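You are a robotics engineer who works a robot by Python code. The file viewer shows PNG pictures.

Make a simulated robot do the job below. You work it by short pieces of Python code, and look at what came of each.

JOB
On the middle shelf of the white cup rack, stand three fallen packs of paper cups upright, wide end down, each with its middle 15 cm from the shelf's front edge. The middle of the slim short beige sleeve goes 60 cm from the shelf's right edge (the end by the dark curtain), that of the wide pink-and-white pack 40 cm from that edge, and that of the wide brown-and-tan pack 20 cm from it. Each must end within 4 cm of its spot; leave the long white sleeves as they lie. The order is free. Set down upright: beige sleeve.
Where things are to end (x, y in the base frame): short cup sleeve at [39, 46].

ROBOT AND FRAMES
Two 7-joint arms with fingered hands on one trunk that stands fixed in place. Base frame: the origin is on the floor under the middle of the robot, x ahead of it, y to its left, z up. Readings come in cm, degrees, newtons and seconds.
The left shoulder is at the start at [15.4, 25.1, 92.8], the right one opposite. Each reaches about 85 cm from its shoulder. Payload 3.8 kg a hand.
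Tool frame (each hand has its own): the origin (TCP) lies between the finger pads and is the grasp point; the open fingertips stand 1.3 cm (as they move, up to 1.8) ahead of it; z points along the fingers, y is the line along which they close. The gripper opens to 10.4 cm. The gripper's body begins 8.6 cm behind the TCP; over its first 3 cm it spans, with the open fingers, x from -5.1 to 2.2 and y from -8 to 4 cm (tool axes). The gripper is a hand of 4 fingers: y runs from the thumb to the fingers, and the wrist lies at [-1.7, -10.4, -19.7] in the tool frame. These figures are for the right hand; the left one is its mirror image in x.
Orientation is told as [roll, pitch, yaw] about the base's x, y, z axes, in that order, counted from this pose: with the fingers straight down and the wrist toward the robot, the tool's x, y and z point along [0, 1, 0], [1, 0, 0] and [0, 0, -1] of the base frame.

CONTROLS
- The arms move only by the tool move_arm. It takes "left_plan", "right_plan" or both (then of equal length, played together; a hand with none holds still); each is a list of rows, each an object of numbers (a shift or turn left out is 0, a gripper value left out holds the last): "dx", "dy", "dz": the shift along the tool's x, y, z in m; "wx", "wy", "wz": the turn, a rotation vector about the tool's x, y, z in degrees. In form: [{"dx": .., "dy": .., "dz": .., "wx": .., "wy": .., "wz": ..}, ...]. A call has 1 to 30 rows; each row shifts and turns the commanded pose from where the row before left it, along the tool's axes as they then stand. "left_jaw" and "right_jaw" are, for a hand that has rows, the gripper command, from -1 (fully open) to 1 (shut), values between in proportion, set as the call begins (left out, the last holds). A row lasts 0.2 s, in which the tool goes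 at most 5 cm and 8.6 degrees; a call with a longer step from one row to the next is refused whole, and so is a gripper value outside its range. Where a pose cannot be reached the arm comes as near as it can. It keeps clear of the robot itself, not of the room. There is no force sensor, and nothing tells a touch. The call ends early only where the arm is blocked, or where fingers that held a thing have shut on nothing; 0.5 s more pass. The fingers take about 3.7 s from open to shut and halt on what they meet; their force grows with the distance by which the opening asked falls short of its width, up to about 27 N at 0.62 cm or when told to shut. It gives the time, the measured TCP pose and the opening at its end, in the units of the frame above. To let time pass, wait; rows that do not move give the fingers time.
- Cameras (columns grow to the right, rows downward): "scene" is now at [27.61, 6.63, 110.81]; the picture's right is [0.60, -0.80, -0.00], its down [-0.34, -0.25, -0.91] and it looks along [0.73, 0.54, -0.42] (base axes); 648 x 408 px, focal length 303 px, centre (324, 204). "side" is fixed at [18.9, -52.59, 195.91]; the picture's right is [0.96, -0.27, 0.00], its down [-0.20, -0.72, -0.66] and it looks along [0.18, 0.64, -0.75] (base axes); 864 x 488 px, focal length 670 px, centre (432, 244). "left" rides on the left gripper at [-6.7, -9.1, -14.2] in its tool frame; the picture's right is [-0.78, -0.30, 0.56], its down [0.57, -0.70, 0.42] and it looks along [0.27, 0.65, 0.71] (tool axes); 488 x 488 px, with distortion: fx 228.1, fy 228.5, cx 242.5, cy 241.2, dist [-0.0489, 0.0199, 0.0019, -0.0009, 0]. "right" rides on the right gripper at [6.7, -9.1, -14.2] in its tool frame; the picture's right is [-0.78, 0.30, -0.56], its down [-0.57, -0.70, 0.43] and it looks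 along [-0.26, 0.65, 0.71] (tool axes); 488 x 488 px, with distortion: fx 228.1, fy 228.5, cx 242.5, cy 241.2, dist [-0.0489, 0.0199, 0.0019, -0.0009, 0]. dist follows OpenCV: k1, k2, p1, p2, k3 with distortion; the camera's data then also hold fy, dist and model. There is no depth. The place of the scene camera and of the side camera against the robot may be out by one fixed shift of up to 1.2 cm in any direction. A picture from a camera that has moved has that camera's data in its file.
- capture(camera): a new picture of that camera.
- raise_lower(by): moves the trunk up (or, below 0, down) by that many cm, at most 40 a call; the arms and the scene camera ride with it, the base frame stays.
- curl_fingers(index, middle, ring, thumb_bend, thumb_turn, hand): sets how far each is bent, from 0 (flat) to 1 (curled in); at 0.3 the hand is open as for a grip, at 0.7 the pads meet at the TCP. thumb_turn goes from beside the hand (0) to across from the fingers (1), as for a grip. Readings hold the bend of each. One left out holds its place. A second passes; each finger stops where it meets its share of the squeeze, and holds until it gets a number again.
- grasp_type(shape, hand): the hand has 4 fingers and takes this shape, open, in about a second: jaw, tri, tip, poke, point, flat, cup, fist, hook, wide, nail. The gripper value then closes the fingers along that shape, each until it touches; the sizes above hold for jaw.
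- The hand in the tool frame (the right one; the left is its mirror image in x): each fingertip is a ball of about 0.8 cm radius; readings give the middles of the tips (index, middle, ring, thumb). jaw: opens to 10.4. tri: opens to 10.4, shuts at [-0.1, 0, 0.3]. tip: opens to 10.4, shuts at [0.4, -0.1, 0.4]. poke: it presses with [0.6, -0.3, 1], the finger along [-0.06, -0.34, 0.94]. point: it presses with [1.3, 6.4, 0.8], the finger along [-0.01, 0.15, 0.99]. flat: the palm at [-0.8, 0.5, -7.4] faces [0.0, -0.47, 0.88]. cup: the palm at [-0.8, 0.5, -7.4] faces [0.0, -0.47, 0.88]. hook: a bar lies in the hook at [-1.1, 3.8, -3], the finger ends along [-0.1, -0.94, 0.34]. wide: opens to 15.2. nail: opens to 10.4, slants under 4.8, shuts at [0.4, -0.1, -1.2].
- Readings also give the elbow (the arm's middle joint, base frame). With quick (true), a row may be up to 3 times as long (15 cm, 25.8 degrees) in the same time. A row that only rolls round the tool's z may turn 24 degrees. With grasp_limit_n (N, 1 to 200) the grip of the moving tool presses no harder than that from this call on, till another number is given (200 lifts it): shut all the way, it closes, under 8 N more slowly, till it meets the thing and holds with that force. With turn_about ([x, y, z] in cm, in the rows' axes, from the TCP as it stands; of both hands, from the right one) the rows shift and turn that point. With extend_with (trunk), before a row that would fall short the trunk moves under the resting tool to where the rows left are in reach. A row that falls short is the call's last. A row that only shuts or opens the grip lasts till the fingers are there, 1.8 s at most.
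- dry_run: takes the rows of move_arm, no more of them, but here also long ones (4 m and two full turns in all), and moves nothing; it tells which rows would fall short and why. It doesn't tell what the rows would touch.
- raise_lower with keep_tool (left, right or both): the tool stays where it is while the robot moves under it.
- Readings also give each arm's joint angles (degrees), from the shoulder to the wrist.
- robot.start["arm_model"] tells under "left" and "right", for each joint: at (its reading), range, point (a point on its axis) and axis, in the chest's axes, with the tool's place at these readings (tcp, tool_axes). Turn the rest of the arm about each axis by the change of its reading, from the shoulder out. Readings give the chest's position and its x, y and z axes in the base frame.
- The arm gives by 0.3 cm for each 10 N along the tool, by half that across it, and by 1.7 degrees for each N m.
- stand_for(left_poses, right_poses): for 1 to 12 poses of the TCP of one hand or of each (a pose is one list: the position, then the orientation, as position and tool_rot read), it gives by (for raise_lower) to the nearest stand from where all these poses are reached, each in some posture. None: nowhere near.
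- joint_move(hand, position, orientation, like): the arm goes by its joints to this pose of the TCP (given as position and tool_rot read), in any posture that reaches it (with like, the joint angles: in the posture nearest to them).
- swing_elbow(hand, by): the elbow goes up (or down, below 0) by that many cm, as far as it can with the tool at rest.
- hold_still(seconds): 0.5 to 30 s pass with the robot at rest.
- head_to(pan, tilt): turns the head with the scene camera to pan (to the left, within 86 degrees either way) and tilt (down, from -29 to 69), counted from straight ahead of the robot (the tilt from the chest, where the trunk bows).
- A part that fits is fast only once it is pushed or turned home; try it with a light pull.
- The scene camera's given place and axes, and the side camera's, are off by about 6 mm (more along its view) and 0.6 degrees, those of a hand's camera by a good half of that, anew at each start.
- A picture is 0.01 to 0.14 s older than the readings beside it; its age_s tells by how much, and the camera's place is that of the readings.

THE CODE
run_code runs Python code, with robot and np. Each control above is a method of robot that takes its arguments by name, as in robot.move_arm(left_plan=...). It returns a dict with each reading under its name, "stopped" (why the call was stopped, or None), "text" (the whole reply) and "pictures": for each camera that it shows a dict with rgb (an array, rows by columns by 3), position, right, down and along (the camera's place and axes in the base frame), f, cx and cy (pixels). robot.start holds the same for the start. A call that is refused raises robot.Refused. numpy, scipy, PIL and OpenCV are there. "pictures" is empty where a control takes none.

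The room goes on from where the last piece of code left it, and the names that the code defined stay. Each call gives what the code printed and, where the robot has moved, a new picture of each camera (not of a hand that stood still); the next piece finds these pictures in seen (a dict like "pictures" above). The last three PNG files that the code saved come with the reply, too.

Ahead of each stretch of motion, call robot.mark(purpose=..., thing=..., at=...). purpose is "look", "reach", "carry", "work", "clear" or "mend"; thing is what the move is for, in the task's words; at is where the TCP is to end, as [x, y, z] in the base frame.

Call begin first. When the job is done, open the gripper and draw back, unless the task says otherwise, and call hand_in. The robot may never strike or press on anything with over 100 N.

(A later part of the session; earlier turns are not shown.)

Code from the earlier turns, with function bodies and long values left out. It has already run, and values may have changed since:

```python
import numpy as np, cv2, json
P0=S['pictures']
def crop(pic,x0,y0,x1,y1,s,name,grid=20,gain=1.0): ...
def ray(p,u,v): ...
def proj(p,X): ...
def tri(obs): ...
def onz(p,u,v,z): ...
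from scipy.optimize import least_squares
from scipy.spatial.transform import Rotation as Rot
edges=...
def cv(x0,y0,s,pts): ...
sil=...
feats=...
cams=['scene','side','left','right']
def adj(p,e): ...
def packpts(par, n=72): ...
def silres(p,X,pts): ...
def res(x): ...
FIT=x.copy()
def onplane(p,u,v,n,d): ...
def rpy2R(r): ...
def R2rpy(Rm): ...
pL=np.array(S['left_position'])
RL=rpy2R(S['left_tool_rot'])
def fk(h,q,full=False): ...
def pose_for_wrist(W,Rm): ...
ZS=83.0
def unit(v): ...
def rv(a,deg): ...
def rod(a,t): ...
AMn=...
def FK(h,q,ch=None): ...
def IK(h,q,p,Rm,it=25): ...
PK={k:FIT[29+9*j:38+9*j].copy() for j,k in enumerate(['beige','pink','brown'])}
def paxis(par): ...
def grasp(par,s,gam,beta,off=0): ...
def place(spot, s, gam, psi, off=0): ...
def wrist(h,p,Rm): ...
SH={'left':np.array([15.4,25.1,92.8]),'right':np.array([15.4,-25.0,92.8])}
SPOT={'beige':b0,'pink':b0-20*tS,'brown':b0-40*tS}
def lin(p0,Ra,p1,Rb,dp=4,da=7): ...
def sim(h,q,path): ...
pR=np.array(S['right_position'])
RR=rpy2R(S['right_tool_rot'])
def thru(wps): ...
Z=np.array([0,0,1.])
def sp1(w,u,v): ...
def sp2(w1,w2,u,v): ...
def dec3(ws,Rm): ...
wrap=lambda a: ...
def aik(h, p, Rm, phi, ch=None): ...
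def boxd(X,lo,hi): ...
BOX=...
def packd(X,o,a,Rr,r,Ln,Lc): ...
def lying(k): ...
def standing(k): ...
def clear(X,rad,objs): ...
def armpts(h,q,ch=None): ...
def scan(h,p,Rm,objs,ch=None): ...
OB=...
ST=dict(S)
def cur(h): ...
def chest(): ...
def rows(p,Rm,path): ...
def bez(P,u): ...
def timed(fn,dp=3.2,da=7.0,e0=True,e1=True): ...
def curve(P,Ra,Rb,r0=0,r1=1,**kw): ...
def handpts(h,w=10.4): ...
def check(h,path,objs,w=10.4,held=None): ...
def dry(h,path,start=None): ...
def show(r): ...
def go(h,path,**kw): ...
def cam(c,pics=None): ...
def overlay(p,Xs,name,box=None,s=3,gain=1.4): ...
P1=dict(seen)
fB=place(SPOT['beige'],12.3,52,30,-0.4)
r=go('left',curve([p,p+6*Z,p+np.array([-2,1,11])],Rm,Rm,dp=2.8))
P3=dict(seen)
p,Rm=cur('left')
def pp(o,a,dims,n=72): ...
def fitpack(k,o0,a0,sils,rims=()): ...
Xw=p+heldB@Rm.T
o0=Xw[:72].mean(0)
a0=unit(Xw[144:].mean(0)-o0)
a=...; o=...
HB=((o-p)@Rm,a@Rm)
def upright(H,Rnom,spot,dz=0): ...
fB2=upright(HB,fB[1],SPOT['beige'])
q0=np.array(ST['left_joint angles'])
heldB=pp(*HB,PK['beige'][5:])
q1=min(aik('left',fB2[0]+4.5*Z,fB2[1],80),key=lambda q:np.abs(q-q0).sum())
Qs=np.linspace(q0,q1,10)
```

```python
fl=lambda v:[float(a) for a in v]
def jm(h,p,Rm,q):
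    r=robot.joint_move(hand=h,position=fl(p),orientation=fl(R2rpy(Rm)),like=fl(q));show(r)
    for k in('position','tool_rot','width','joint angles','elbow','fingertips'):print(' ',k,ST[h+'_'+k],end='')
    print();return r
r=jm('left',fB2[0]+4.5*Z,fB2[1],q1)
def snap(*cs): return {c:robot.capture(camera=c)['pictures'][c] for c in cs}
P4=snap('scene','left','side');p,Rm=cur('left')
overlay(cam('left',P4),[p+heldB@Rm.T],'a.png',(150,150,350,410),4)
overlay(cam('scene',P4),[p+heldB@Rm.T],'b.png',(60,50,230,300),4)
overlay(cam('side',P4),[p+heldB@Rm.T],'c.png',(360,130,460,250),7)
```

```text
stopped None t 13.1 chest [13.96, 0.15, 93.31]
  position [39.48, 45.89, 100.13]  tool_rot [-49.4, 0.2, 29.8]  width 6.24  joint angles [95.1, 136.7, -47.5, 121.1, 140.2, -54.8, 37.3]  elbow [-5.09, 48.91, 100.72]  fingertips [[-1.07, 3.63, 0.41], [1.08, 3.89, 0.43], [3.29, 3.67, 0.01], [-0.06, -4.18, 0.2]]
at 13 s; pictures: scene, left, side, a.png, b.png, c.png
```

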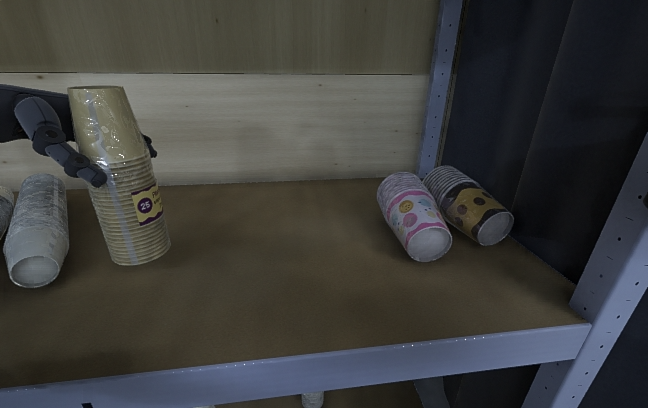

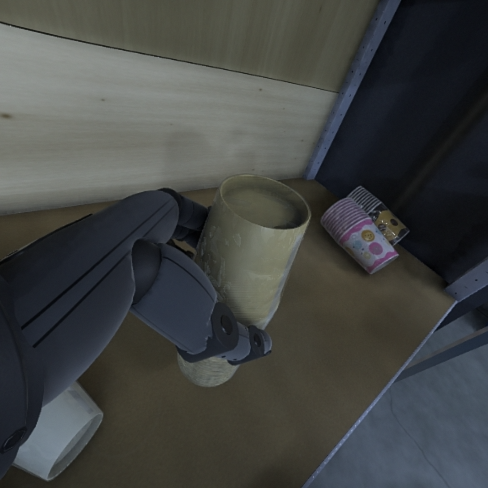

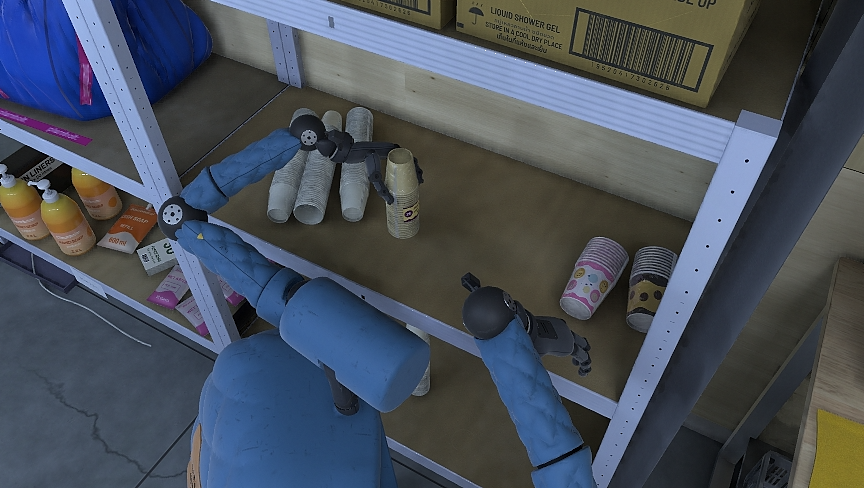

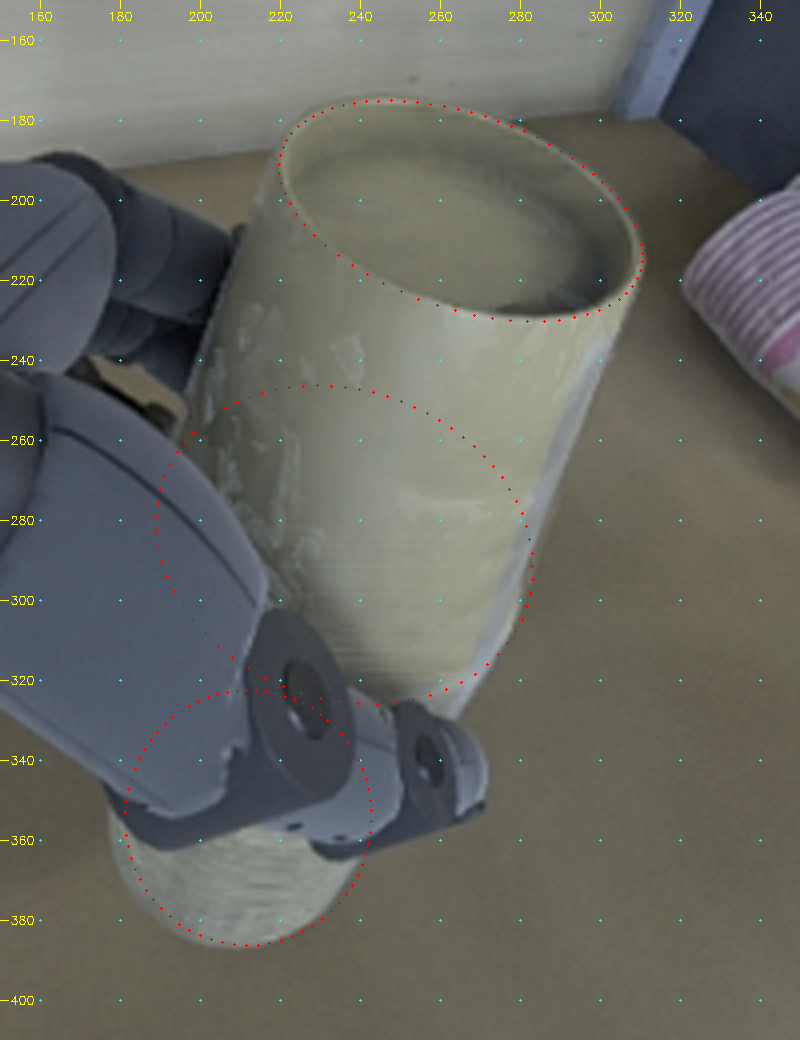

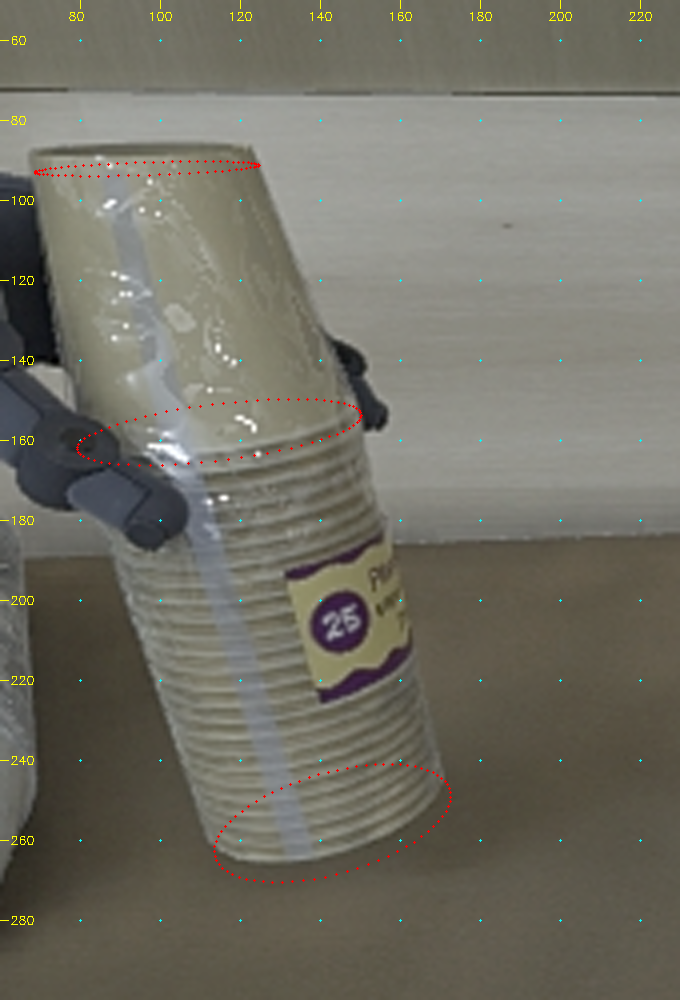

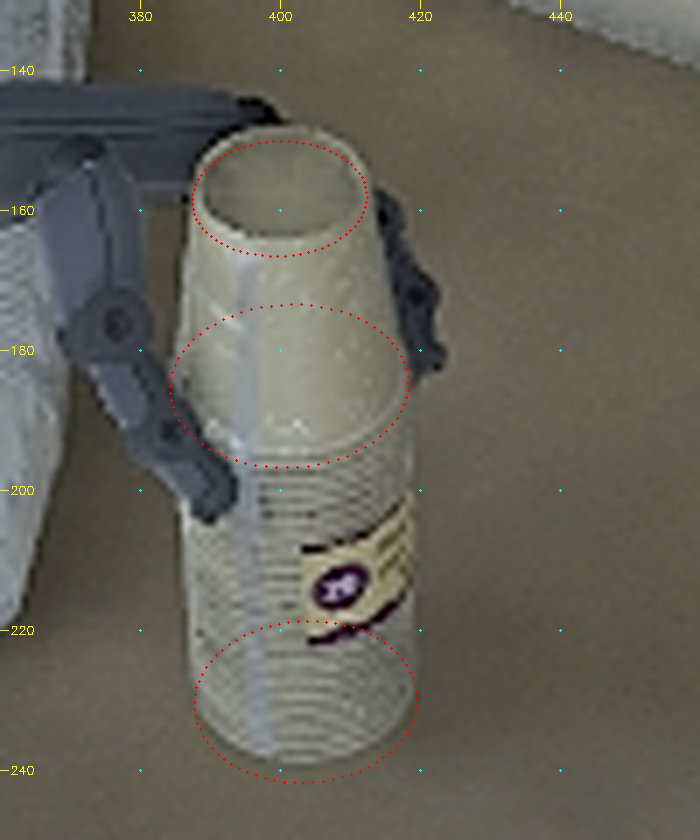

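```python
def adjc(p,e):
    B=np.stack([p['right'],p['down'],p['along']],1);return adj(p,np.r_[B@e[:3],B@e[3:]])
p3=(np.array([58.58,38.49,97.11]),rpy2R([38.5,0,-0.7]));p4=cur('left')
silH=[(P3,p3,'left',cv(150,150,4,[(240,265),(205,365),(580,430),(515,630),(125,880),(170,932),(235,947),(310,915)]),0),
(P3,p3,'scene',cv(200,110,7,[(112,290),(145,190),(230,141),(480,181),(140,370),(215,420),(370,468),(600,523),(850,543),(948,400)]),0),
(P3,p3,'side',cv(450,140,7,[(135,205),(180,135),(270,101),(340,140),(388,240),(330,605),(395,695),(546,630)]),0),
(P3,p3,'left',cv(150,150,4,[(273,165),(310,110),(390,95),(520,130),(610,195),(639,260),(600,305),(530,317),(420,298),(320,240)]),144),
(P4,p4,'scene',cv(60,50,4,[(30,155),(140,143),(252,150),(305,280),(362,420),(400,590),(443,790),(390,835),(290,861),(215,845),(165,700),(115,560),(55,300)]),0),
(P4,p4,'side',cv(360,130,7,[(285,124),(350,145),(372,200),(413,420),(417,600),(415,700),(370,750),(300,765),(230,745),(191,670),(183,520),(186,290)]),0)]
extraF=[(0,P1,(283.7,78.5)),(1,P1,(321.3,58)),(3,P1,(275,46))]
tips=[(P0,'scene',(pL,RL),[-0.07,-6.05,0.11],(182/7,888/7)),(P0,'scene',(pL,RL),[-1.2,5.86,0.26],(1083/7,812/7)),(P0,'side',(pL,RL),[-0.07,-6.05,0.11],(368,173.2)),(P0,'side',(pL,RL),[-1.2,5.86,0.26],(427,166.6)),
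(P4,'scene',p4,[-0.06,-4.18,0.2],(99,179)),(P4,'side',p4,[-0.06,-4.18,0.2],(390.3,200.8)),(P0,'side',(pR,RR),[-3.48,5.92,0.03],(582.5,371.5))]
silL1={'beige':cv(180,0,3,[(408,650),(440,625),(530,655),(592,735),(530,845),(465,950),(380,1022),(305,1092),(340,725),(272,805),(200,940)]),
'pink':cv(180,0,3,[(100,330),(125,410),(225,465),(370,402),(540,290),(705,175),(725,60),(140,232),(230,110),(340,10)])}
x1=np.r_[np.zeros(24),FIT[24:],HB[0],0,0]
def res2(x):
    e={c:x[6*i:6*i+6] for i,c in enumerate(cams)};C={c:adjc(P0[c],e[c]) for c in cams};r=[]
    for i,c in enumerate(cams):
        s=(0.7,0.4) if i<2 else (0.22,0.22);r+=list(e[c][:3]/s[0])+list(e[c][3:]/s[1])
    z,th,df,dr,db=x[24:29];th=np.radians(th);n=np.array([np.cos(th),np.sin(th),0]);t=np.array([-np.sin(th),np.cos(th),0])
    for ed,(nn,d,tt) in {'front':(n,df,t),'right':(t,dr,n),'back':(n,db,t)}.items():
        obs=[(C[c],pts) for c,pts in edges[ed].items()]
        if ed=='front':obs.append((adjc(P4['left'],e['left']),[(303,486),(394,380),(454,303)]))
        for cc,pts in obs:
            for u,v in pts:
                o,dd=ray(cc,u,v);N=unit(np.cross(nn*d+[0,0,z]-o,tt));r.append(N@dd*cc['f']/1.5)
    for j,k in enumerate(['beige','pink','brown']):
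        X=packpts(x[29+9*j:38+9*j])
        for c,pts in sil[k].items(): r+=list(silres(C[c],X,pts)/0.8)
        if k in silL1:r+=list(silres(adjc(P1['left'],e['left']),X,silL1[k])/1.2)
    for j,f in enumerate(feats):
        for c in f: r+=list((proj(C[c],x[56+3*j:59+3*j])[0]-f[c])/0.8)
    for j,PP,uv in extraF:r+=list((proj(adjc(PP['left'],e['left']),x[56+3*j:59+3*j])[0]-uv)/1.2)
    Xh=pp(x[-5:-2],unit(HB[1]+x[-2]*np.array([0,1,0])+x[-1]*np.cross(HB[1],[0,1,0])),x[34:38])
    for PP,(p,Rm),c,pts,i0 in silH:r+=list(silres(adjc(PP[c],e[c]),(p+Xh@Rm.T)[i0:],pts)/1.0)
    for PP,c,(p,Rm),X,uv in tips:r+=list((proj(adjc(PP[c],e[c]),p+Rm@X)[0]-uv)/1.0)
    return np.array(r)
s=least_squares(res2,x1,loss='soft_l1');x=s.x
print(np.sqrt(np.mean(s.fun**2)));print(x[:24].reshape(4,6));print(x[24:29]);print(x[29:56].reshape(3,9));print(x[-5:],s.fun[-14:])
F2=x.copy();HB2=(x[-5:-2],unit(HB[1]+x[-2]*np.array([0,1,0])+x[-1]*np.cross(HB[1],[0,1,0])));print(p4[0]+p4[1]@HB2[0],p4[1]@HB2[1])
```

```text
0.5624152052087952
[[-0.4   0.31 -1.51  0.15 -0.26 -0.6 ]
 [-0.21  0.09 -0.2   0.28 -0.35  0.35]
 [ 0.25 -0.35 -0.01 -0.06  0.35  0.02]
 [-0.01 -0.    0.13 -0.07  0.04 -0.06]]
[ 83.19  44.75  45.39 -53.95  97.99]
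[[  60.61   49.46   86.75  -90.37   -0.86    3.48    2.41   20.64   13.36]
 [  78.99   27.25   88.25 -138.36   -7.02    4.54    3.44   16.14    6.92]
 [  88.01   22.31   88.15 -126.79   -6.31    4.66    3.42   16.07    5.93]]
[ 9.5  -0.17  7.39 -0.   -0.  ] [-0.12  2.47  1.02  1.04 -0.14  0.25 -0.25 -0.01 -1.35 -1.88 -0.08 -1.27  1.17  0.3 ]
[39.01 46.29 88.11] [ 0. -0.  1.]
at 13 s; pictures: none, as the robot has not moved
```

```python
def cam(c,pics=None):
    i=cams.index(c);return adjc((pics or seen)[c],F2[6*i:6*i+6])
PK={k:F2[29+9*j:38+9*j].copy() for j,k in enumerate(['beige','pink','brown'])};ZS=83.15
heldB=pp(*HB2,PK['beige'][5:])
p,Rm=cur('left')
r=go('left',[(p-d*Z,Rm) for d in (0.6,1.8,3.0,3.9,4.5,4.85,5.1)]);print(ST['left_fingertips'])
P5=snap('scene','left','side');p,Rm=cur('left')
overlay(cam('left',P5),[p+heldB@Rm.T],'a.png',(150,150,350,410),4)
overlay(cam('scene',P5),[p+heldB@Rm.T],'b.png',(60,80,230,330),4)
```

```text
stopped None t 14.8 chest [13.94, 0.13, 93.3]
  position [39.51, 46.11, 95.11]  tool_rot [-49.4, 0.1, 29.8]  width 6.24  joint angles [104.9, 135.7, -59.0, 126.3, 131.8, -53.1, 38.4]  elbow [-5.31, 49.25, 96.8]
  err [0.03 0.22 0.08] 0.1
[[-1.07, 3.63, 0.41], [1.08, 3.89, 0.43], [3.32, 3.56, -0.01], [-0.09, -4.17, 0.29]]
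at 15 s; pictures: scene, left, side, a.png, b.png
```

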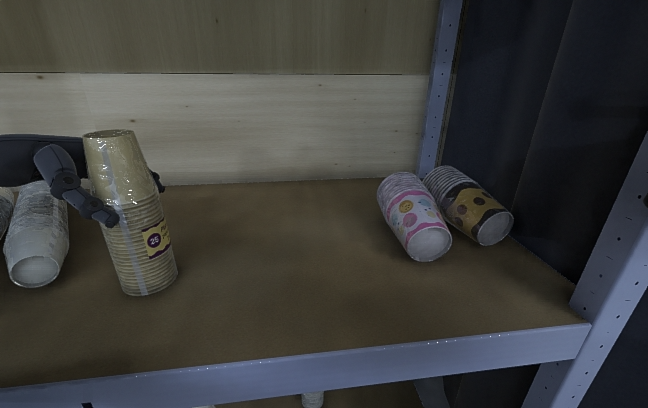

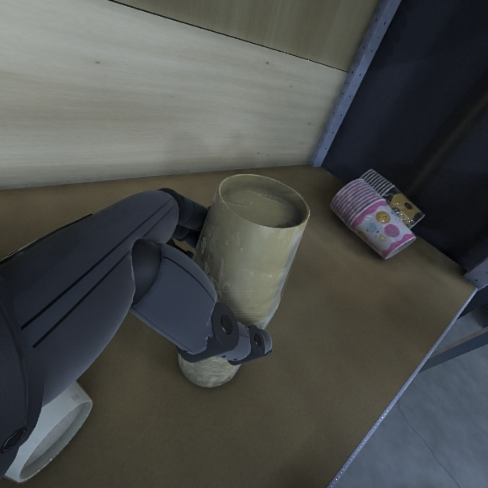

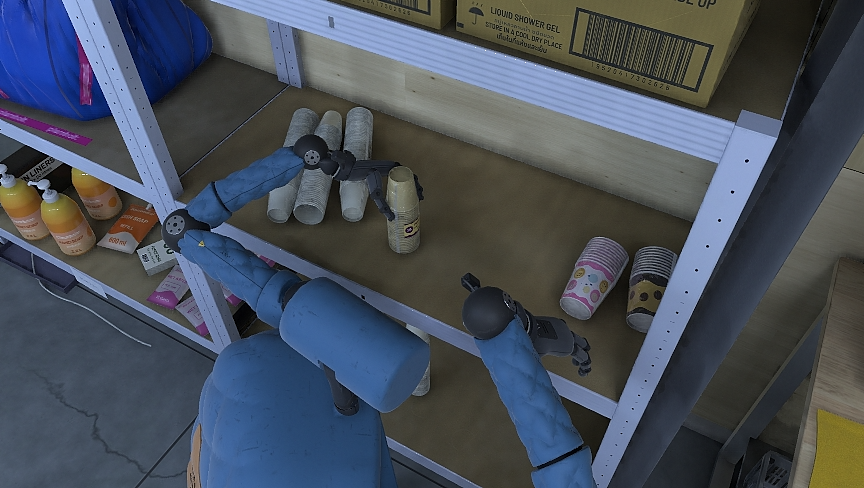

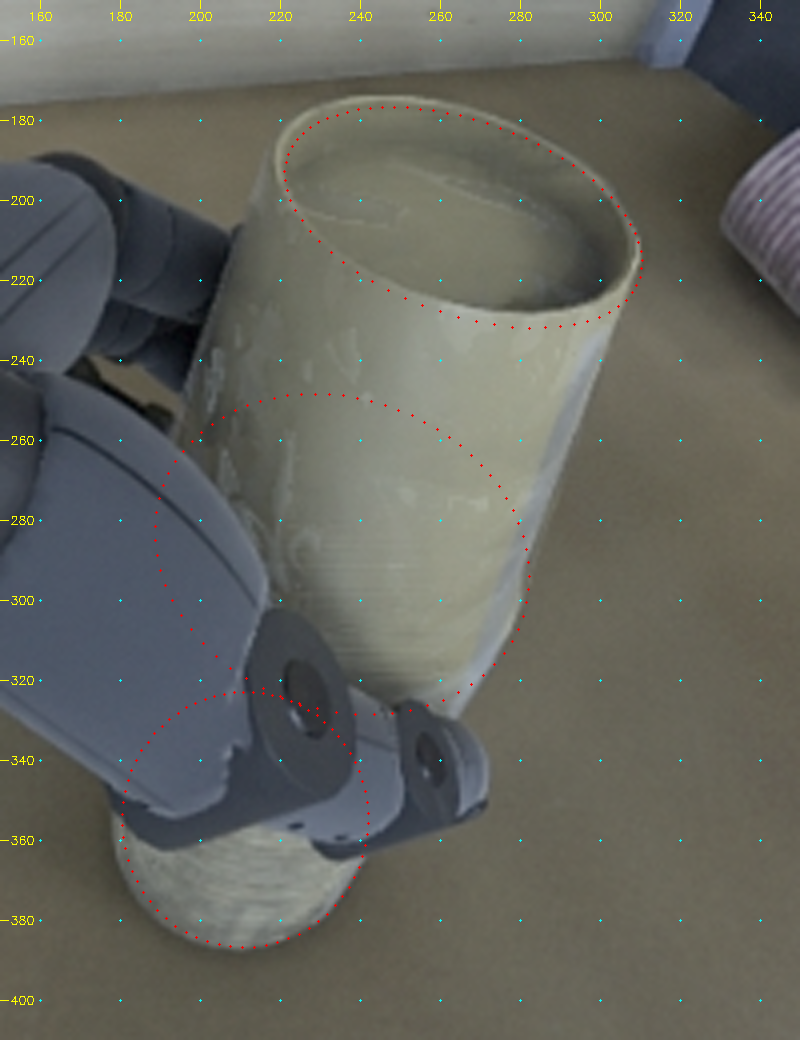

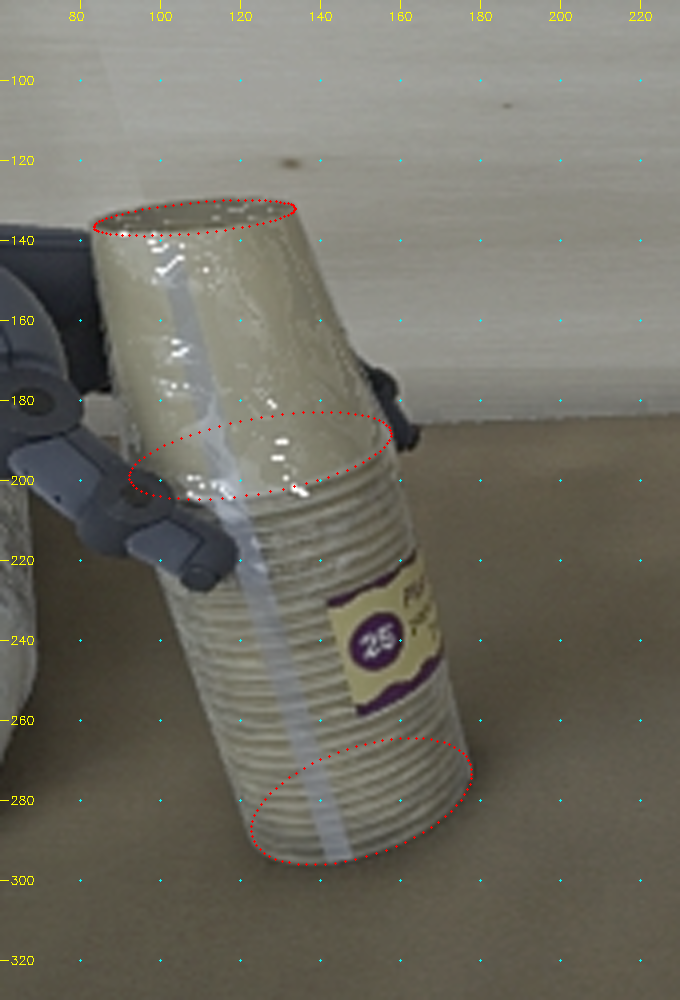

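```python
CH=chest();p,Rm=cur('left');SPOT['beige']=np.r_[(p+Rm@HB2[0])[:2],0];print(SPOT)
zt=Rm[:,2];endL=p-15*zt+2*Z
back=curve([p,p-8*zt,endL],Rm,Rm,dp=2.8)
Q,E,er=sim('left',ST['left_joint angles'],back);print(Q[-1],E[-1],er)
cl=min(clear(*armpts('left',q),OB['pink']) for q in Q);print(cl);check('left',back,{'beige':standing('beige')})
robot.mark(purpose='clear',thing='slim short beige sleeve',at=fl(endL.round(1)))
r=robot.move_arm(left_plan=[{}],left_jaw=-1);show(r);print(ST['left_width'],ST['left_position'])
if cl[0]>4 and er<0.01 and ST['left_width']>10: r=go('left',back)
```

```text
{'beige': array([39.06, 46.52,  0.  ]), 'pink': array([53.08, 32.2 ,  0.  ]), 'brown': array([67.16, 18.  ,  0.  ])}
[ 97.03 129.08 -39.45  91.96 139.84 -81.07  29.44] [-2.36 51.27 99.53] 0.0006979636342958841
(10.0, 'w3')
8 rows: beige 0.8 | beige 1.5 | beige 2.6 | beige 4.0 | beige 5.5 | beige 7.2 | beige 8.4 | beige 9.1
stopped None t 16.4 chest [13.96, 0.14, 93.28]
10.41 [39.55, 45.95, 94.91]
stopped None t 18.4 chest [13.96, 0.16, 93.28]
  position [33.67, 55.98, 106.97]  tool_rot [-49.4, 0.2, 29.8]  width 10.41  joint angles [97.4, 129.1, -39.1, 92.4, 139.6, -81.0, 29.8]  elbow [-2.61, 51.11, 99.33]
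  err [-0.19 -0.02  0.1 ] 0.1
at 18 s; pictures: scene, left, side
```

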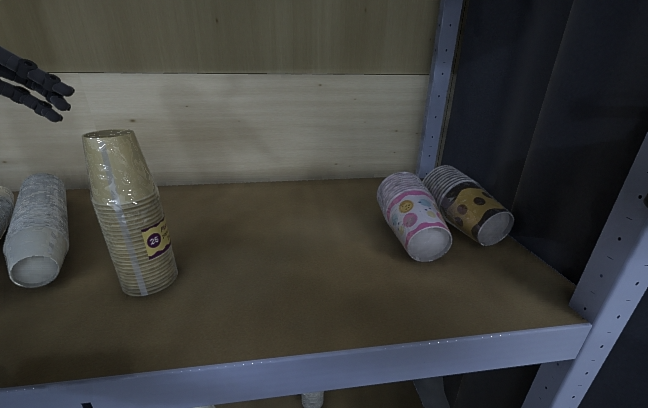

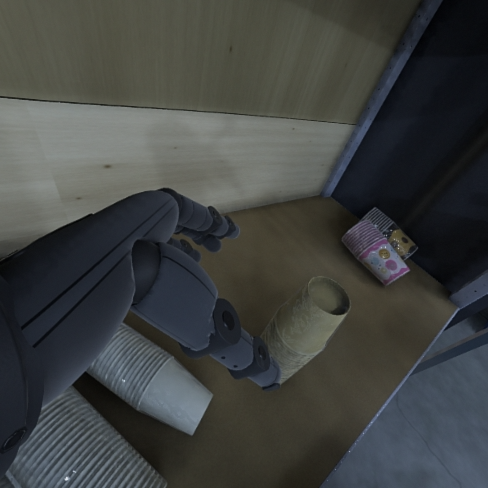

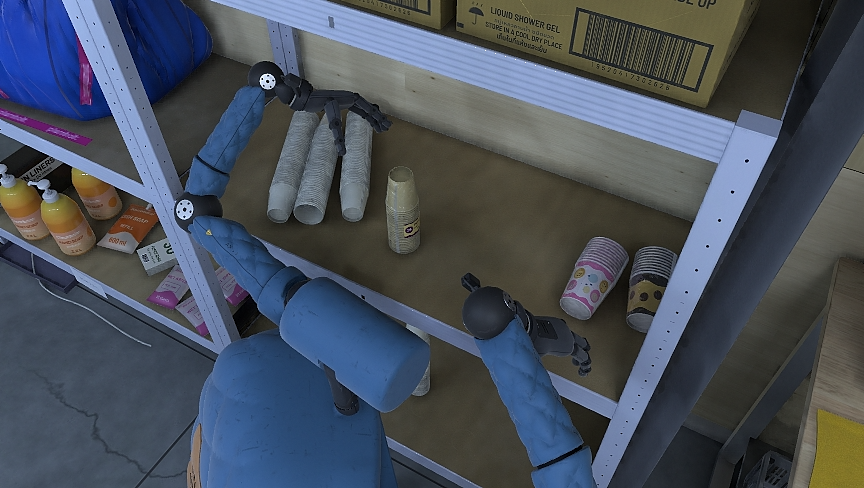

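```python
SPOT['pink']=np.array([52.9,32.2,0]);SPOT['brown']=np.array([67.0,18.0,0]);CH=chest()
OB={'pink':{'beige':standing('beige'),'brown':lying('brown')},'brown':{'beige':standing('beige'),'pink':standing('pink')}}
def lst(tag,h,p,Rm,phis=(60,75,90,105,120)):
    print(tag,'d',np.linalg.norm(p+Rm@AMn[h]['wt']-SH[h]).round(1))
    for phi in phis:
        qs=aik(h,p,Rm,phi)
        if qs:print('    ',phi,[q.round().astype(int).tolist() for q in qs])
for gam in (45,50):
    g=grasp(PK['pink'],10.8,gam,-5);lst(f'G{gam}','right',*g,phis=(75,90,105))
    for psi in (105,115,125,135):
        f=place(SPOT['pink'],10.8,gam,psi);lst(f'  P{psi}','right',*f,phis=(75,90,105));lst(f'  P{psi}+3','right',f[0]+3*Z,f[1],phis=(90,))
```

```text
G45 d 55.3
     75 [[109, -18, -75, 66, 25, -91, 143], [109, -18, -75, 66, -155, 90, -37]]
     90 [[117, -17, -85, 66, 37, -86, 150], [117, -17, -85, 66, -143, 86, -30]]
     105 [[125, -17, -96, 66, 49, -80, 157], [125, -17, -96, 66, -131, 80, -23]]
  P105 d 54.1
     90 [[127, -22, -74, 70, 68, -58, -20], [127, -22, -74, 70, -112, 58, 160]]
     105 [[136, -20, -83, 70, 79, -50, -17], [136, -20, -83, 70, -101, 50, 163]]
  P105+3 d 55.1
     90 [[130, -23, -71, 66, 72, -60, -23], [130, -23, -71, 66, -108, 60, 157]]
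  P115 d 54.3
     75 [[119, -22, -65, 69, 69, -61, -37], [119, -22, -65, 69, -111, 61, 143]]
     90 [[127, -19, -75, 69, 80, -52, -34], [127, -19, -75, 69, -100, 52, 146]]
     105 [[135, -17, -85, 69, 92, -43, -33], [135, -17, -85, 69, -88, 43, 147]]
  P115+3 d 55.3
     90 [[130, -20, -72, 66, 83, -54, -37], [130, -20, -72, 66, -97, 54, 143]]
  P125 d 55.1
     75 [[119, -20, -66, 66, 83, -57, -53], [119, -20, -66, 66, -97, 57, 127]]
     90 [[127, -17, -76, 66, 95, -49, -53], [127, -17, -76, 66, -85, 49, 127]]
     105 [[135, -16, -86, 66, 109, -41, -55], [135, -16, -86, 66, -71, 41, 125]]
  P125+3 d 56.1
     90 [[130, -19, -73, 62, 98, -52, -55], [130, -19, -73, 62, -82, 52, 125]]
  P135 d 56.6
     75 [[120, -20, -66, 60, 97, -58, -71], [120, -20, -66, 60, -83, 58, 109]]
     90 [[127, -18, -77, 60, 111, -50, -73], [127, -18, -77, 60, -69, 50, 107]]
     105 [[134, -17, -88, 60, 127, -43, -78], [134, -17, -88, 60, -53, 43, 102]]
  P135+3 d 57.5
     90 [[130, -19, -74, 56, 113, -53, -75], [130, -19, -74, 56, -67, 53, 105]]
G50 d 56.5
     75 [[111, -20, -73, 61, 29, -91, 138], [111, -20, -73, 61, -151, 91, -42]]
     90 [[118, -19, -84, 61, 41, -87, 145], [118, -19, -84, 61, -139, 87, -35]]
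     105 [[126, -19, -95, 61, 54, -81, 150], [126, -19, -95, 61, -126, 81, -30]]
  P105 d 52.8
     90 [[126, -21, -75, 75, 61, -58, -17], [126, -21, -75, 75, -119, 58, 163]]
     105 [[135, -19, -84, 75, 70, -49, -12], [135, -19, -84, 75, -110, 49, 168]]
  P105+3 d 53.8
     90 [[129, -21, -72, 71, 65, -59, -20], [129, -21, -72, 71, -115, 59, 160]]
  P115 d 52.9
     75 [[117, -20, -66, 75, 63, -59, -35], [117, -20, -66, 75, -117, 59, 145]]
     90 [[125, -17, -76, 75, 72, -50, -30], [125, -17, -76, 75, -108, 50, 150]]
     105 [[134, -16, -85, 75, 82, -41, -27], [134, -16, -85, 75, -98, 41, 153]]
  P115+3 d 53.8
     90 [[128, -18, -73, 71, 76, -52, -33], [128, -18, -73, 71, -104, 52, 147]]
  P125 d 53.6
     75 [[117, -18, -67, 72, 77, -54, -50], [117, -18, -67, 72, -103, 54, 130]]
     90 [[125, -15, -77, 72, 88, -45, -49], [125, -15, -77, 72, -92, 45, 131]]
     105 [[134, -14, -87, 72, 100, -36, -50], [134, -14, -87, 72, -80, 36, 130]]
  P125+3 d 54.5
     90 [[128, -16, -74, 69, 91, -48, -51], [128, -16, -74, 69, -89, 48, 129]]
  P135 d 55.0
     75 [[117, -17, -67, 67, 92, -53, -69], [117, -17, -67, 67, -88, 53, 111]]
     90 [[125, -15, -78, 67, 106, -44, -71], [125, -15, -78, 67, -74, 44, 109]]
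     105 [[133, -14, -88, 67, 122, -37, -76], [133, -14, -88, 67, -58, 37, 104]]
  P135+3 d 55.9
     90 [[128, -16, -75, 63, 109, -47, -72], [128, -16, -75, 63, -71, 47, 108]]
at 18 s; pictures: none, as the robot has not moved
```

```python
BOX['shelf']=([45.0,-55,78],[99,170,83.15])
def curve2(P,Ra,Rb,r0=0,r1=1,long=False,**kw):
    r=Rot.from_matrix(Ra.T@Rb).as_rotvec()
    if long:r=r-2*np.pi*unit(r)
    def fn(u):
        f=np.clip((u-r0)/(r1-r0),0,1);f=f*f*(3-2*f)*0.5+0.5*f
        return bez(P,u),Ra@Rot.from_rotvec(r*f).as_matrix()
    return timed(fn,**kw)
gP=grasp(PK['pink'],10.7,48,1,0.3);preP=gP[0]-8*gP[1][:,2]+2*Z
p,Rm=cur('right');q0=np.array(ST['right_joint angles'])
appP=curve2([p,preP-7*gP[1][:,2],preP],Rm,gP[1],0,0.9);dnP=curve2([preP,gP[0]-3*gP[1][:,2],gP[0]],gP[1],gP[1],dp=2)
print(gP[0],preP)
check('right',appP+dnP,{**OB['pink'],'pink':lying('pink')})
HP,HR=handpts('right');print('brown gap',(packd(gP[0]+HP@gP[1].T,*lying('brown'))-HR).min())
heldP=(packpts(PK['pink'])-gP[0])@gP[1]
liftP=gP[0]+np.array([-3.5,-1.5,9.5]);lfP=curve2([gP[0],gP[0]+5*Z,liftP],gP[1],gP[1],dp=2.5)
for psi in (115,122,130):
    fP=place(SPOT['pink'],10.7,48,psi,0.3)
    cP=curve2([liftP,liftP+np.array([-6,2,2]),fP[0]+np.array([3,-4,5]),fP[0]+3*Z],gP[1],fP[1],long=True,da=8)
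    Q,E,er=sim('right',q0,appP+dnP+lfP+cP+[fP]);print(psi,er,Q.min(0).round(),Q.max(0).round(),min(clear(*armpts('right',q),OB['pink']) for q in Q))
    dry('right',appP[3::4]+[dnP[0],gP,lfP[-1]]+cP[1::2]+[fP])
    if psi==122:check('right',lfP+cP,OB['pink'],8,heldP)
```

```text
[71.02 20.17 87.24] [66.44 16.24 94.48]
20 rows: post 8.7 | post 7.6 | post 6.1 | post 5.4 | post 5.2 | post 5.4 | post 5.6 | post 5.9 | post 6.2 | post 6.6 | pink 6.7 | pink 5.1 | pink 4.4 | pink 4.0 | pink 3.2 | pink 2.2 | pink 1.7 | pink 1.3 | pink 0.8 | shelf 0.5
brown gap 1.6124836714722806
115 0.16583657551615755 [ 122.  -23. -107.   44. -138.   22.  -95.] [155.  14. -67. 100. -51. 113. 143.] (11.6, 'shelf')
right hand would fall short: row 9, 10, 11, 12, 13, 14, 15, 16, 17, 18, 19, 20 (row 9: joint 2 at its end (1 is at the shoulder); short by 1.5 cm and 13.0 degrees; another posture of the arm reaches the last pose; with extend_with the robot looks for a place from which the rows are in reach)
right fingertips at the last pose, as now bent (base frame): [[49.4, 37.1, 93.0], [50.8, 37.8, 94.7], [52.0, 38.3, 96.7], [55.0, 26.5, 94.0]]
122 0.17302875667171105 [ 122.  -23. -103.   41. -138.   24.  -95.] [151.  14. -67. 100. -47. 113. 125.] (11.6, 'shelf')
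right hand would fall short: row 9, 10, 11, 12, 13, 14, 15, 16, 17, 18, 19, 20 (row 9: joint 2 at its end (1 is at the shoulder); short by 1.8 cm and 15.0 degrees; another posture of the arm reaches the last pose; with extend_with the robot looks for a place from which the rows are in reach)
right fingertips at the last pose, as now bent (base frame): [[48.8, 36.6, 93.0], [50.1, 37.5, 94.7], [51.3, 38.1, 96.7], [55.7, 26.9, 94.0]]
33 rows: shelf 1.1/shelf 0.4 | shelf 2.5/brown 1.4 | brown 4.2/brown 2.3 | brown 5.4/brown 3.5 | brown 6.8/brown 5.0 | brown 7.9/brown 6.1 | brown 8.4/brown 6.6 | brown 8.9/brown 6.8 | shelf 9.9/brown 7.1 | shelf 9.7/brown 7.5 | shelf 9.5/brown 7.8 | shelf 9.4/brown 8.0 | shelf 9.3/brown 8.3 | shelf 9.2/brown 8.6 | shelf 9.3/brown 8.9 | shelf 9.3/shelf 9.0 | shelf 9.5/shelf 8.5 | shelf 9.7/shelf 7.8 | shelf 9.9/shelf 7.2 | shelf 10.3/shelf 6.5 | shelf 10.3/shelf 5.9 | shelf 10.2/shelf 5.3 | shelf 10.2/shelf 4.8 | shelf 10.3/shelf 4.3 | shelf 10.4/shelf 3.8 | shelf 10.6/shelf 3.5 | shelf 10.8/shelf 3.2 | shelf 11.0/shelf 3.1 | shelf 11.2/shelf 3.0 | shelf 11.5/shelf 2.9 | beige 10.8/shelf 3.0 | beige 10.2/shelf 3.0 | beige 10.0/shelf 3.0
130 0.18834187059946042 [ 122.  -23.  -99.   39. -138.   29.  -95.] [151.  14. -67. 100. -41. 113. 107.] (11.6, 'shelf')
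right hand would fall short: row 9, 10, 11, 12, 13, 14, 15, 16, 17, 18, 19 (row 9: joint 2 at its end (1 is at the shoulder); short by 2.1 cm and 17.0 degrees; another posture of the arm reaches the last pose; with extend_with the robot looks for a place from which the rows are in reach)
right fingertips at the last pose, as now bent (base frame): [[48.2, 36.0, 93.0], [49.4, 37.1, 94.7], [50.5, 37.9, 96.7], [56.4, 27.3, 94.1]]
at 18 s; pictures: scene, side
```

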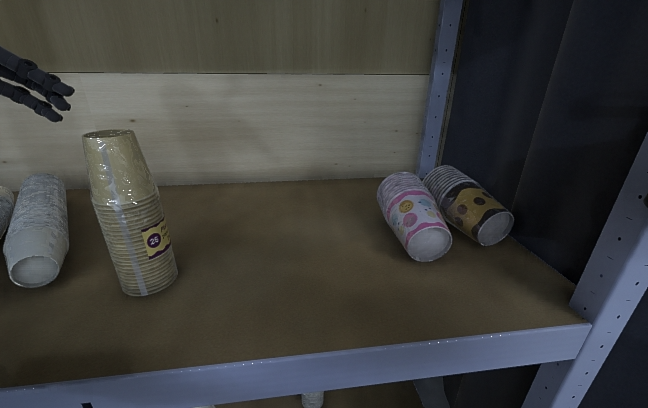

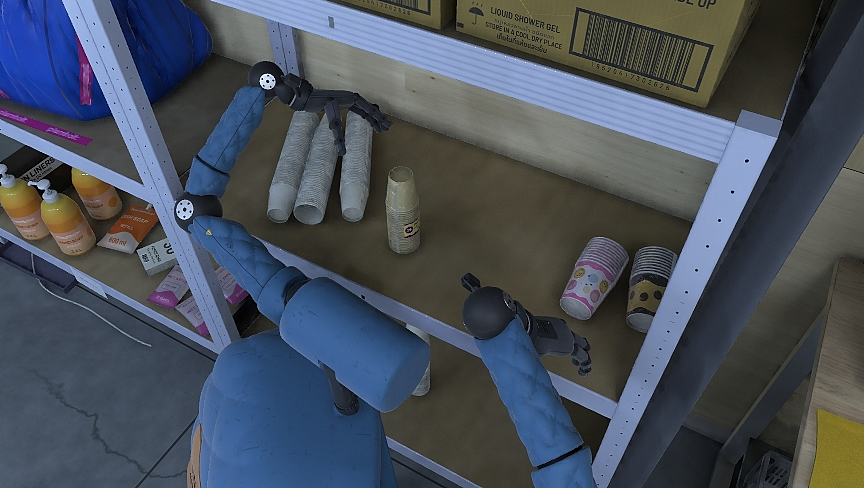

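```python
appP=curve2([p,preP-6*gP[1][:,2]+np.array([-5,2,2]),preP],Rm,gP[1],0,0.95)
check('right',appP+dnP,{**OB['pink'],'pink':lying('pink')})
liftP=gP[0]+np.array([-3.0,-3.5,9.5]);lfP=curve2([gP[0],gP[0]+np.array([-0.8,-0.7,5]),liftP],gP[1],gP[1],dp=2.5)
Q,E,er=sim('right',q0,appP+dnP+lfP);ql=Q[-1];print(er,Q[len(appP)+len(dnP)-1],ql,min(clear(*armpts('right',q),OB['pink']) for q in Q))
dry('right',appP+dnP+lfP)
for psi in (115,122):
    fP=place(SPOT['pink'],10.7,48,psi,0.3)
    q1=min(aik('right',fP[0]+4*Z,fP[1],100),key=lambda q:np.abs(q-ql)[:6].sum());print(q1)
    Qs=np.linspace(ql,q1,11);pth=[FK('right',q)[:2] for q in Qs];print([a[0].round().tolist() for a in pth]);check('right',lfP+pth,OB['pink'],8,heldP)
    dry('right',appP[3::4]+[dnP[0],gP,lfP[-1]]+pth[1:]+[fP,(fP[0]-10*fP[1][:,2],fP[1])])
```

```text
20 rows: post 8.9 | post 8.2 | post 7.4 | post 7.3 | post 7.4 | post 7.8 | post 8.1 | post 8.3 | post 8.4 | pink 8.1 | pink 6.1 | pink 4.8 | pink 4.4 | pink 4.0 | pink 3.2 | pink 2.2 | pink 1.7 | pink 1.3 | pink 0.8 | shelf 0.5
0.0008224254121841723 [ 122.74  -19.96  -92.54   61.56 -136.36   85.52  -30.52] [ 131.98  -12.83  -84.6    71.83 -130.12   93.96  -33.87] (11.6, 'shelf')
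every row is in reach
right fingertips at the last pose, as now bent (base frame): [[72.5, 12.8, 97.8], [71.5, 11.8, 96.0], [70.1, 10.6, 94.5], [63.9, 21.1, 96.9]]
[135.44 -17.46 -78.46  68.81 -92.74  47.9  145.77]
[[68.0, 17.0, 97.0], [67.0, 19.0, 97.0], [67.0, 21.0, 98.0], [66.0, 22.0, 98.0], [65.0, 24.0, 99.0], [64.0, 25.0, 99.0], [62.0, 26.0, 98.0], [60.0, 27.0, 98.0], [58.0, 29.0, 98.0], [56.0, 30.0, 97.0], [53.0, 32.0, 98.0]]
18 rows: shelf 1.1/shelf 0.3 | shelf 2.5/brown 1.4 | brown 4.2/brown 2.1 | brown 5.0/brown 3.1 | brown 6.2/brown 4.3 | brown 7.2/brown 5.1 | brown 7.6/brown 5.5 | brown 7.6/brown 5.5 | brown 8.9/brown 7.4 | shelf 8.6/brown 8.4 | shelf 8.5/brown 8.6 | shelf 8.3/brown 8.3 | shelf 8.8/brown 8.5 | shelf 9.3/shelf 7.9 | shelf 9.3/shelf 5.2 | shelf 9.8/shelf 3.3 | shelf 10.9/shelf 2.8 | beige 9.9/shelf 4.0
every row is in reach
right fingertips at the last pose, as now bent (base frame): [[42.7, 33.9, 99.7], [44.1, 34.6, 101.4], [45.3, 35.1, 103.4], [48.3, 23.4, 100.7]]
[135.16 -16.17 -79.57  67.07 -81.76  44.99 132.46]
[[68.0, 17.0, 97.0], [67.0, 19.0, 97.0], [67.0, 21.0, 97.0], [66.0, 22.0, 97.0], [65.0, 24.0, 97.0], [63.0, 25.0, 97.0], [62.0, 26.0, 97.0], [60.0, 28.0, 97.0], [58.0, 29.0, 97.0], [55.0, 30.0, 97.0], [53.0, 32.0, 98.0]]
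18 rows: shelf 1.1/shelf 0.3 | shelf 2.5/brown 1.4 | brown 4.2/brown 2.1 | brown 5.0/brown 3.1 | brown 6.2/brown 4.3 | brown 7.2/brown 5.1 | brown 7.6/brown 5.5 | brown 7.6/brown 5.5 | shelf 8.7/brown 7.0 | shelf 7.9/brown 7.8 | shelf 7.5/brown 7.9 | shelf 7.4/brown 7.7 | shelf 7.9/brown 8.3 | shelf 8.2/shelf 6.5 | shelf 8.3/shelf 4.2 | shelf 9.1/shelf 2.6 | shelf 10.6/shelf 2.4 | beige 10.1/shelf 4.0
every row is in reach
right fingertips at the last pose, as now bent (base frame): [[42.5, 32.6, 99.7], [43.8, 33.6, 101.4], [45.0, 34.2, 103.4], [49.4, 22.9, 100.7]]
at 18 s; pictures: scene, side
```

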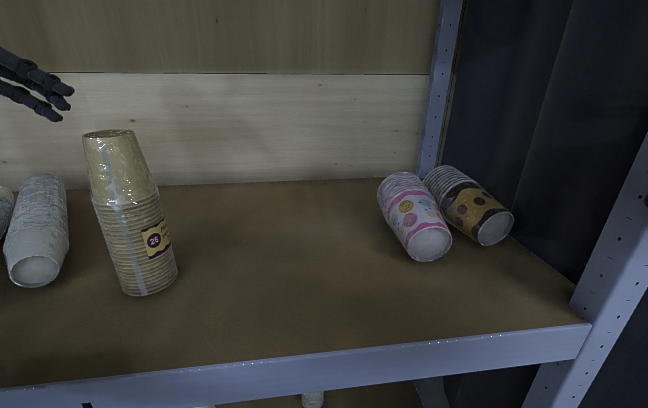

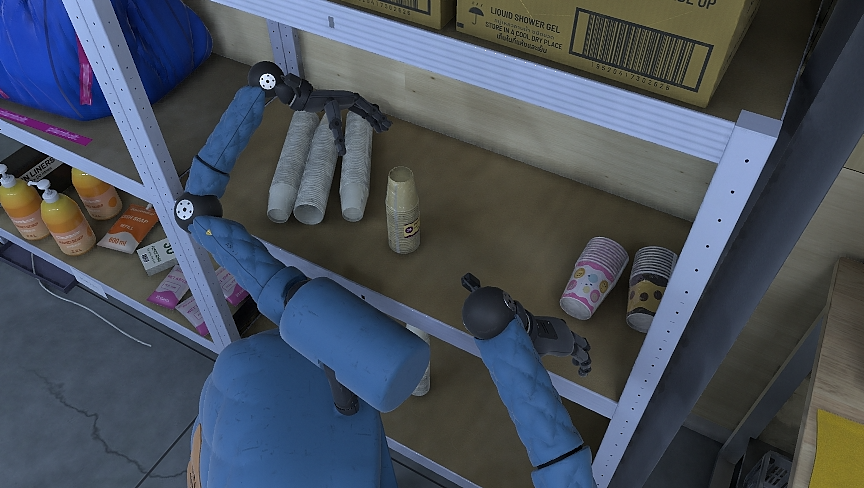

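```python
robot.mark(purpose='reach',thing='wide pink-and-white pack',at=fl(gP[0].round(1)))
r=go('right',appP,right_jaw=-1)
P6=snap('scene','right','side')
overlay(cam('right',P6),[packpts(PK[k]) for k in('pink','brown')],'a.png',(60,100,340,400),4)
```

```text
stopped None t 21.9 chest [13.96, 0.2, 93.26]
  position [66.21, 15.95, 94.85]  tool_rot [49.0, -1.2, -48.2]  width 10.37  joint angles [138.0, -10.0, -93.1, 80.0, -122.0, 90.6, -25.0]  elbow [43.57, -16.77, 106.66]
  err [-0.23 -0.29  0.37] 0.3
at 22 s; pictures: scene, right, side, a.png
```

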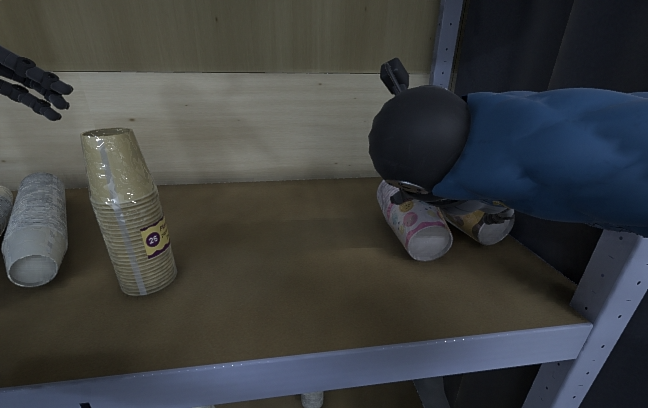

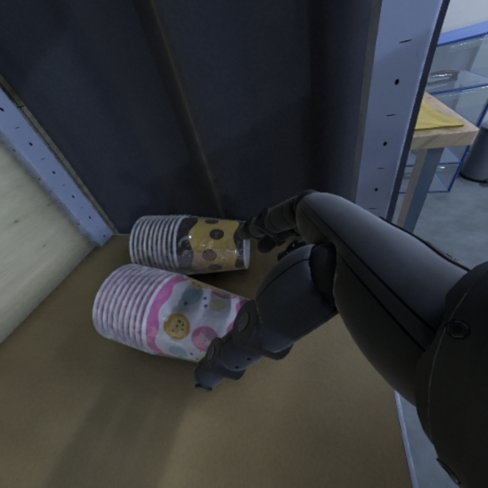

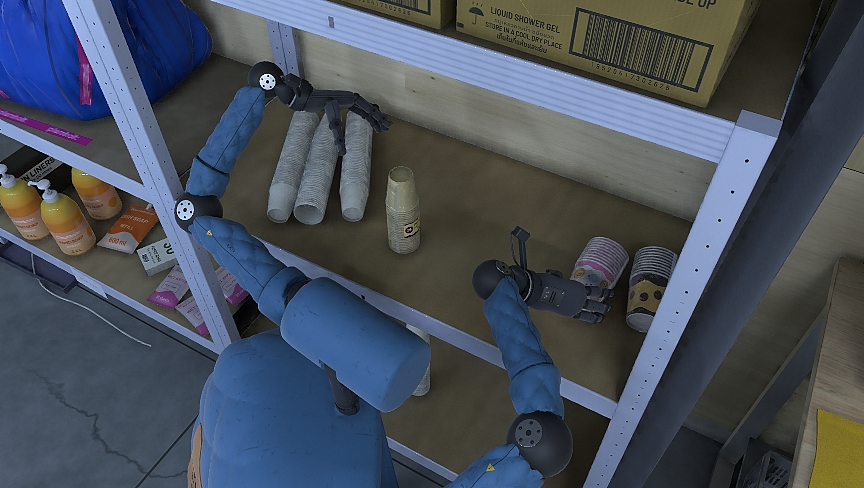

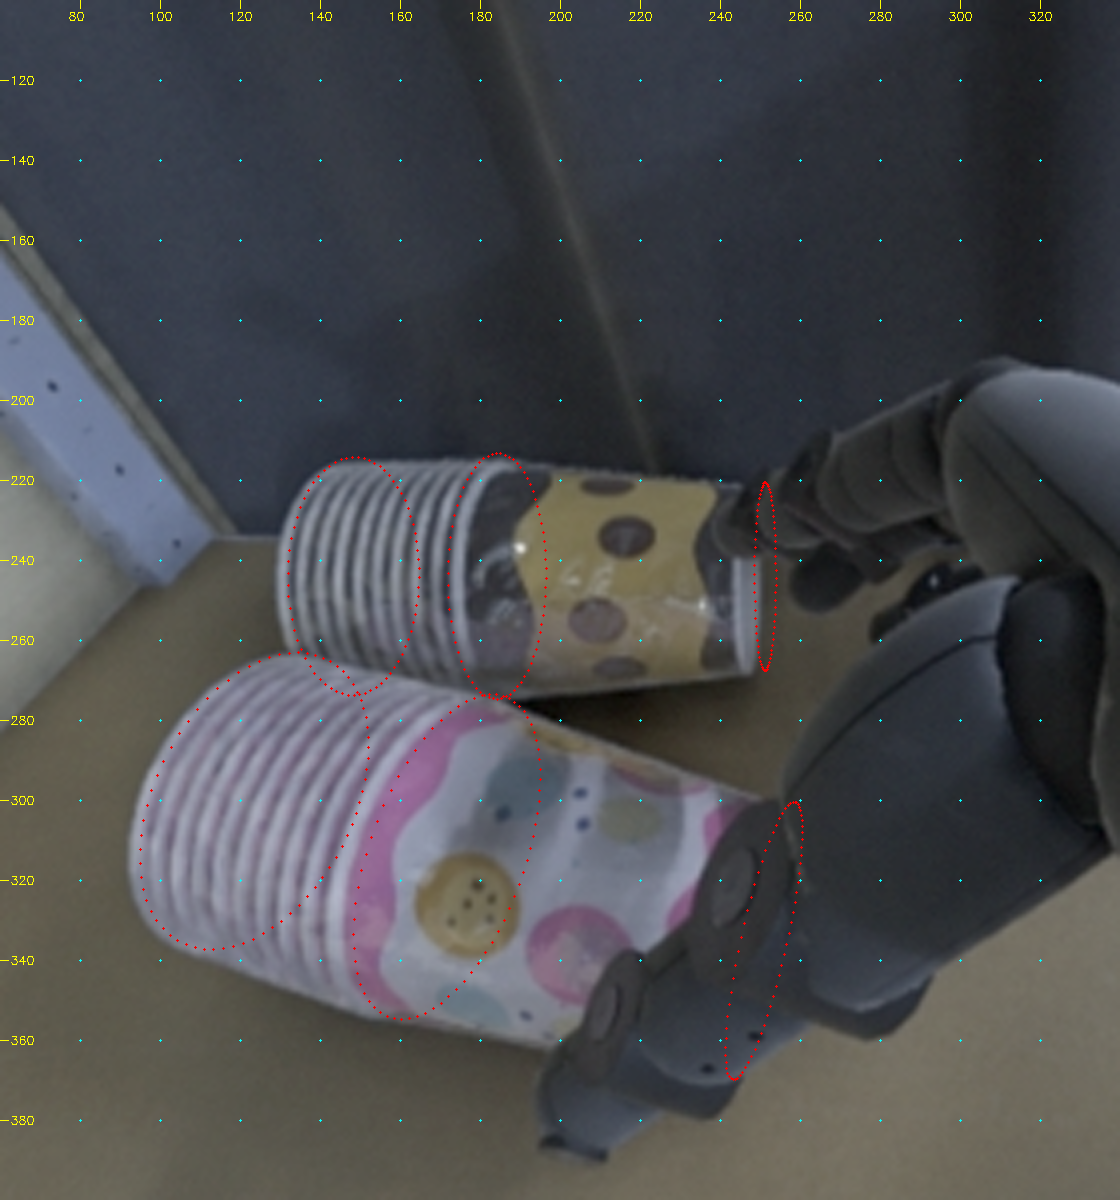

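```python
for k in('pink','brown'): PK[k][:2]-=0.4*paxis(PK[k])[:2]
gP=grasp(PK['pink'],10.7,48,1,0.35)
r=robot.dry_run(right_plan=[{}]);p,Rm=cur('right')
ft=np.array(r['right fingertips at the last pose, as now bent (base frame)']);off=(ft-(p+np.array(ST['right_fingertips'])@Rm.T)).mean(0);print('cmd-meas',off)
r=go('right',curve2([p,gP[0]-3*gP[1][:,2],gP[0]],Rm,gP[1],dp=2));print(ST['right_fingertips'])
P7=snap('scene','right','side')
overlay(cam('right',P7),[packpts(PK[k]) for k in('pink','brown')],'a.png',(80,120,360,420),4)
overlay(cam('side',P7),[packpts(PK[k]) for k in('pink','brown')],'b.png',(520,220,690,350),6)
```

```text
cmd-meas [-0.01  0.16 -0.14]
stopped None t 23.9 chest [13.97, 0.18, 93.38]
  position [71.31, 20.65, 87.17]  tool_rot [49.3, -0.8, -48.7]  width 10.37  joint angles [123.7, -20.6, -94.2, 60.0, -134.9, 83.9, -29.8]  elbow [43.72, -10.9, 98.69]
  err [-0.    0.22 -0.11] 0.4
[[1.25, 5.91, 0.27], [-1.09, 6.02, 0.4], [-3.55, 6.03, 0.01], [0.0, -5.99, 0.11]]
at 24 s; pictures: scene, right, side, a.png, b.png
```

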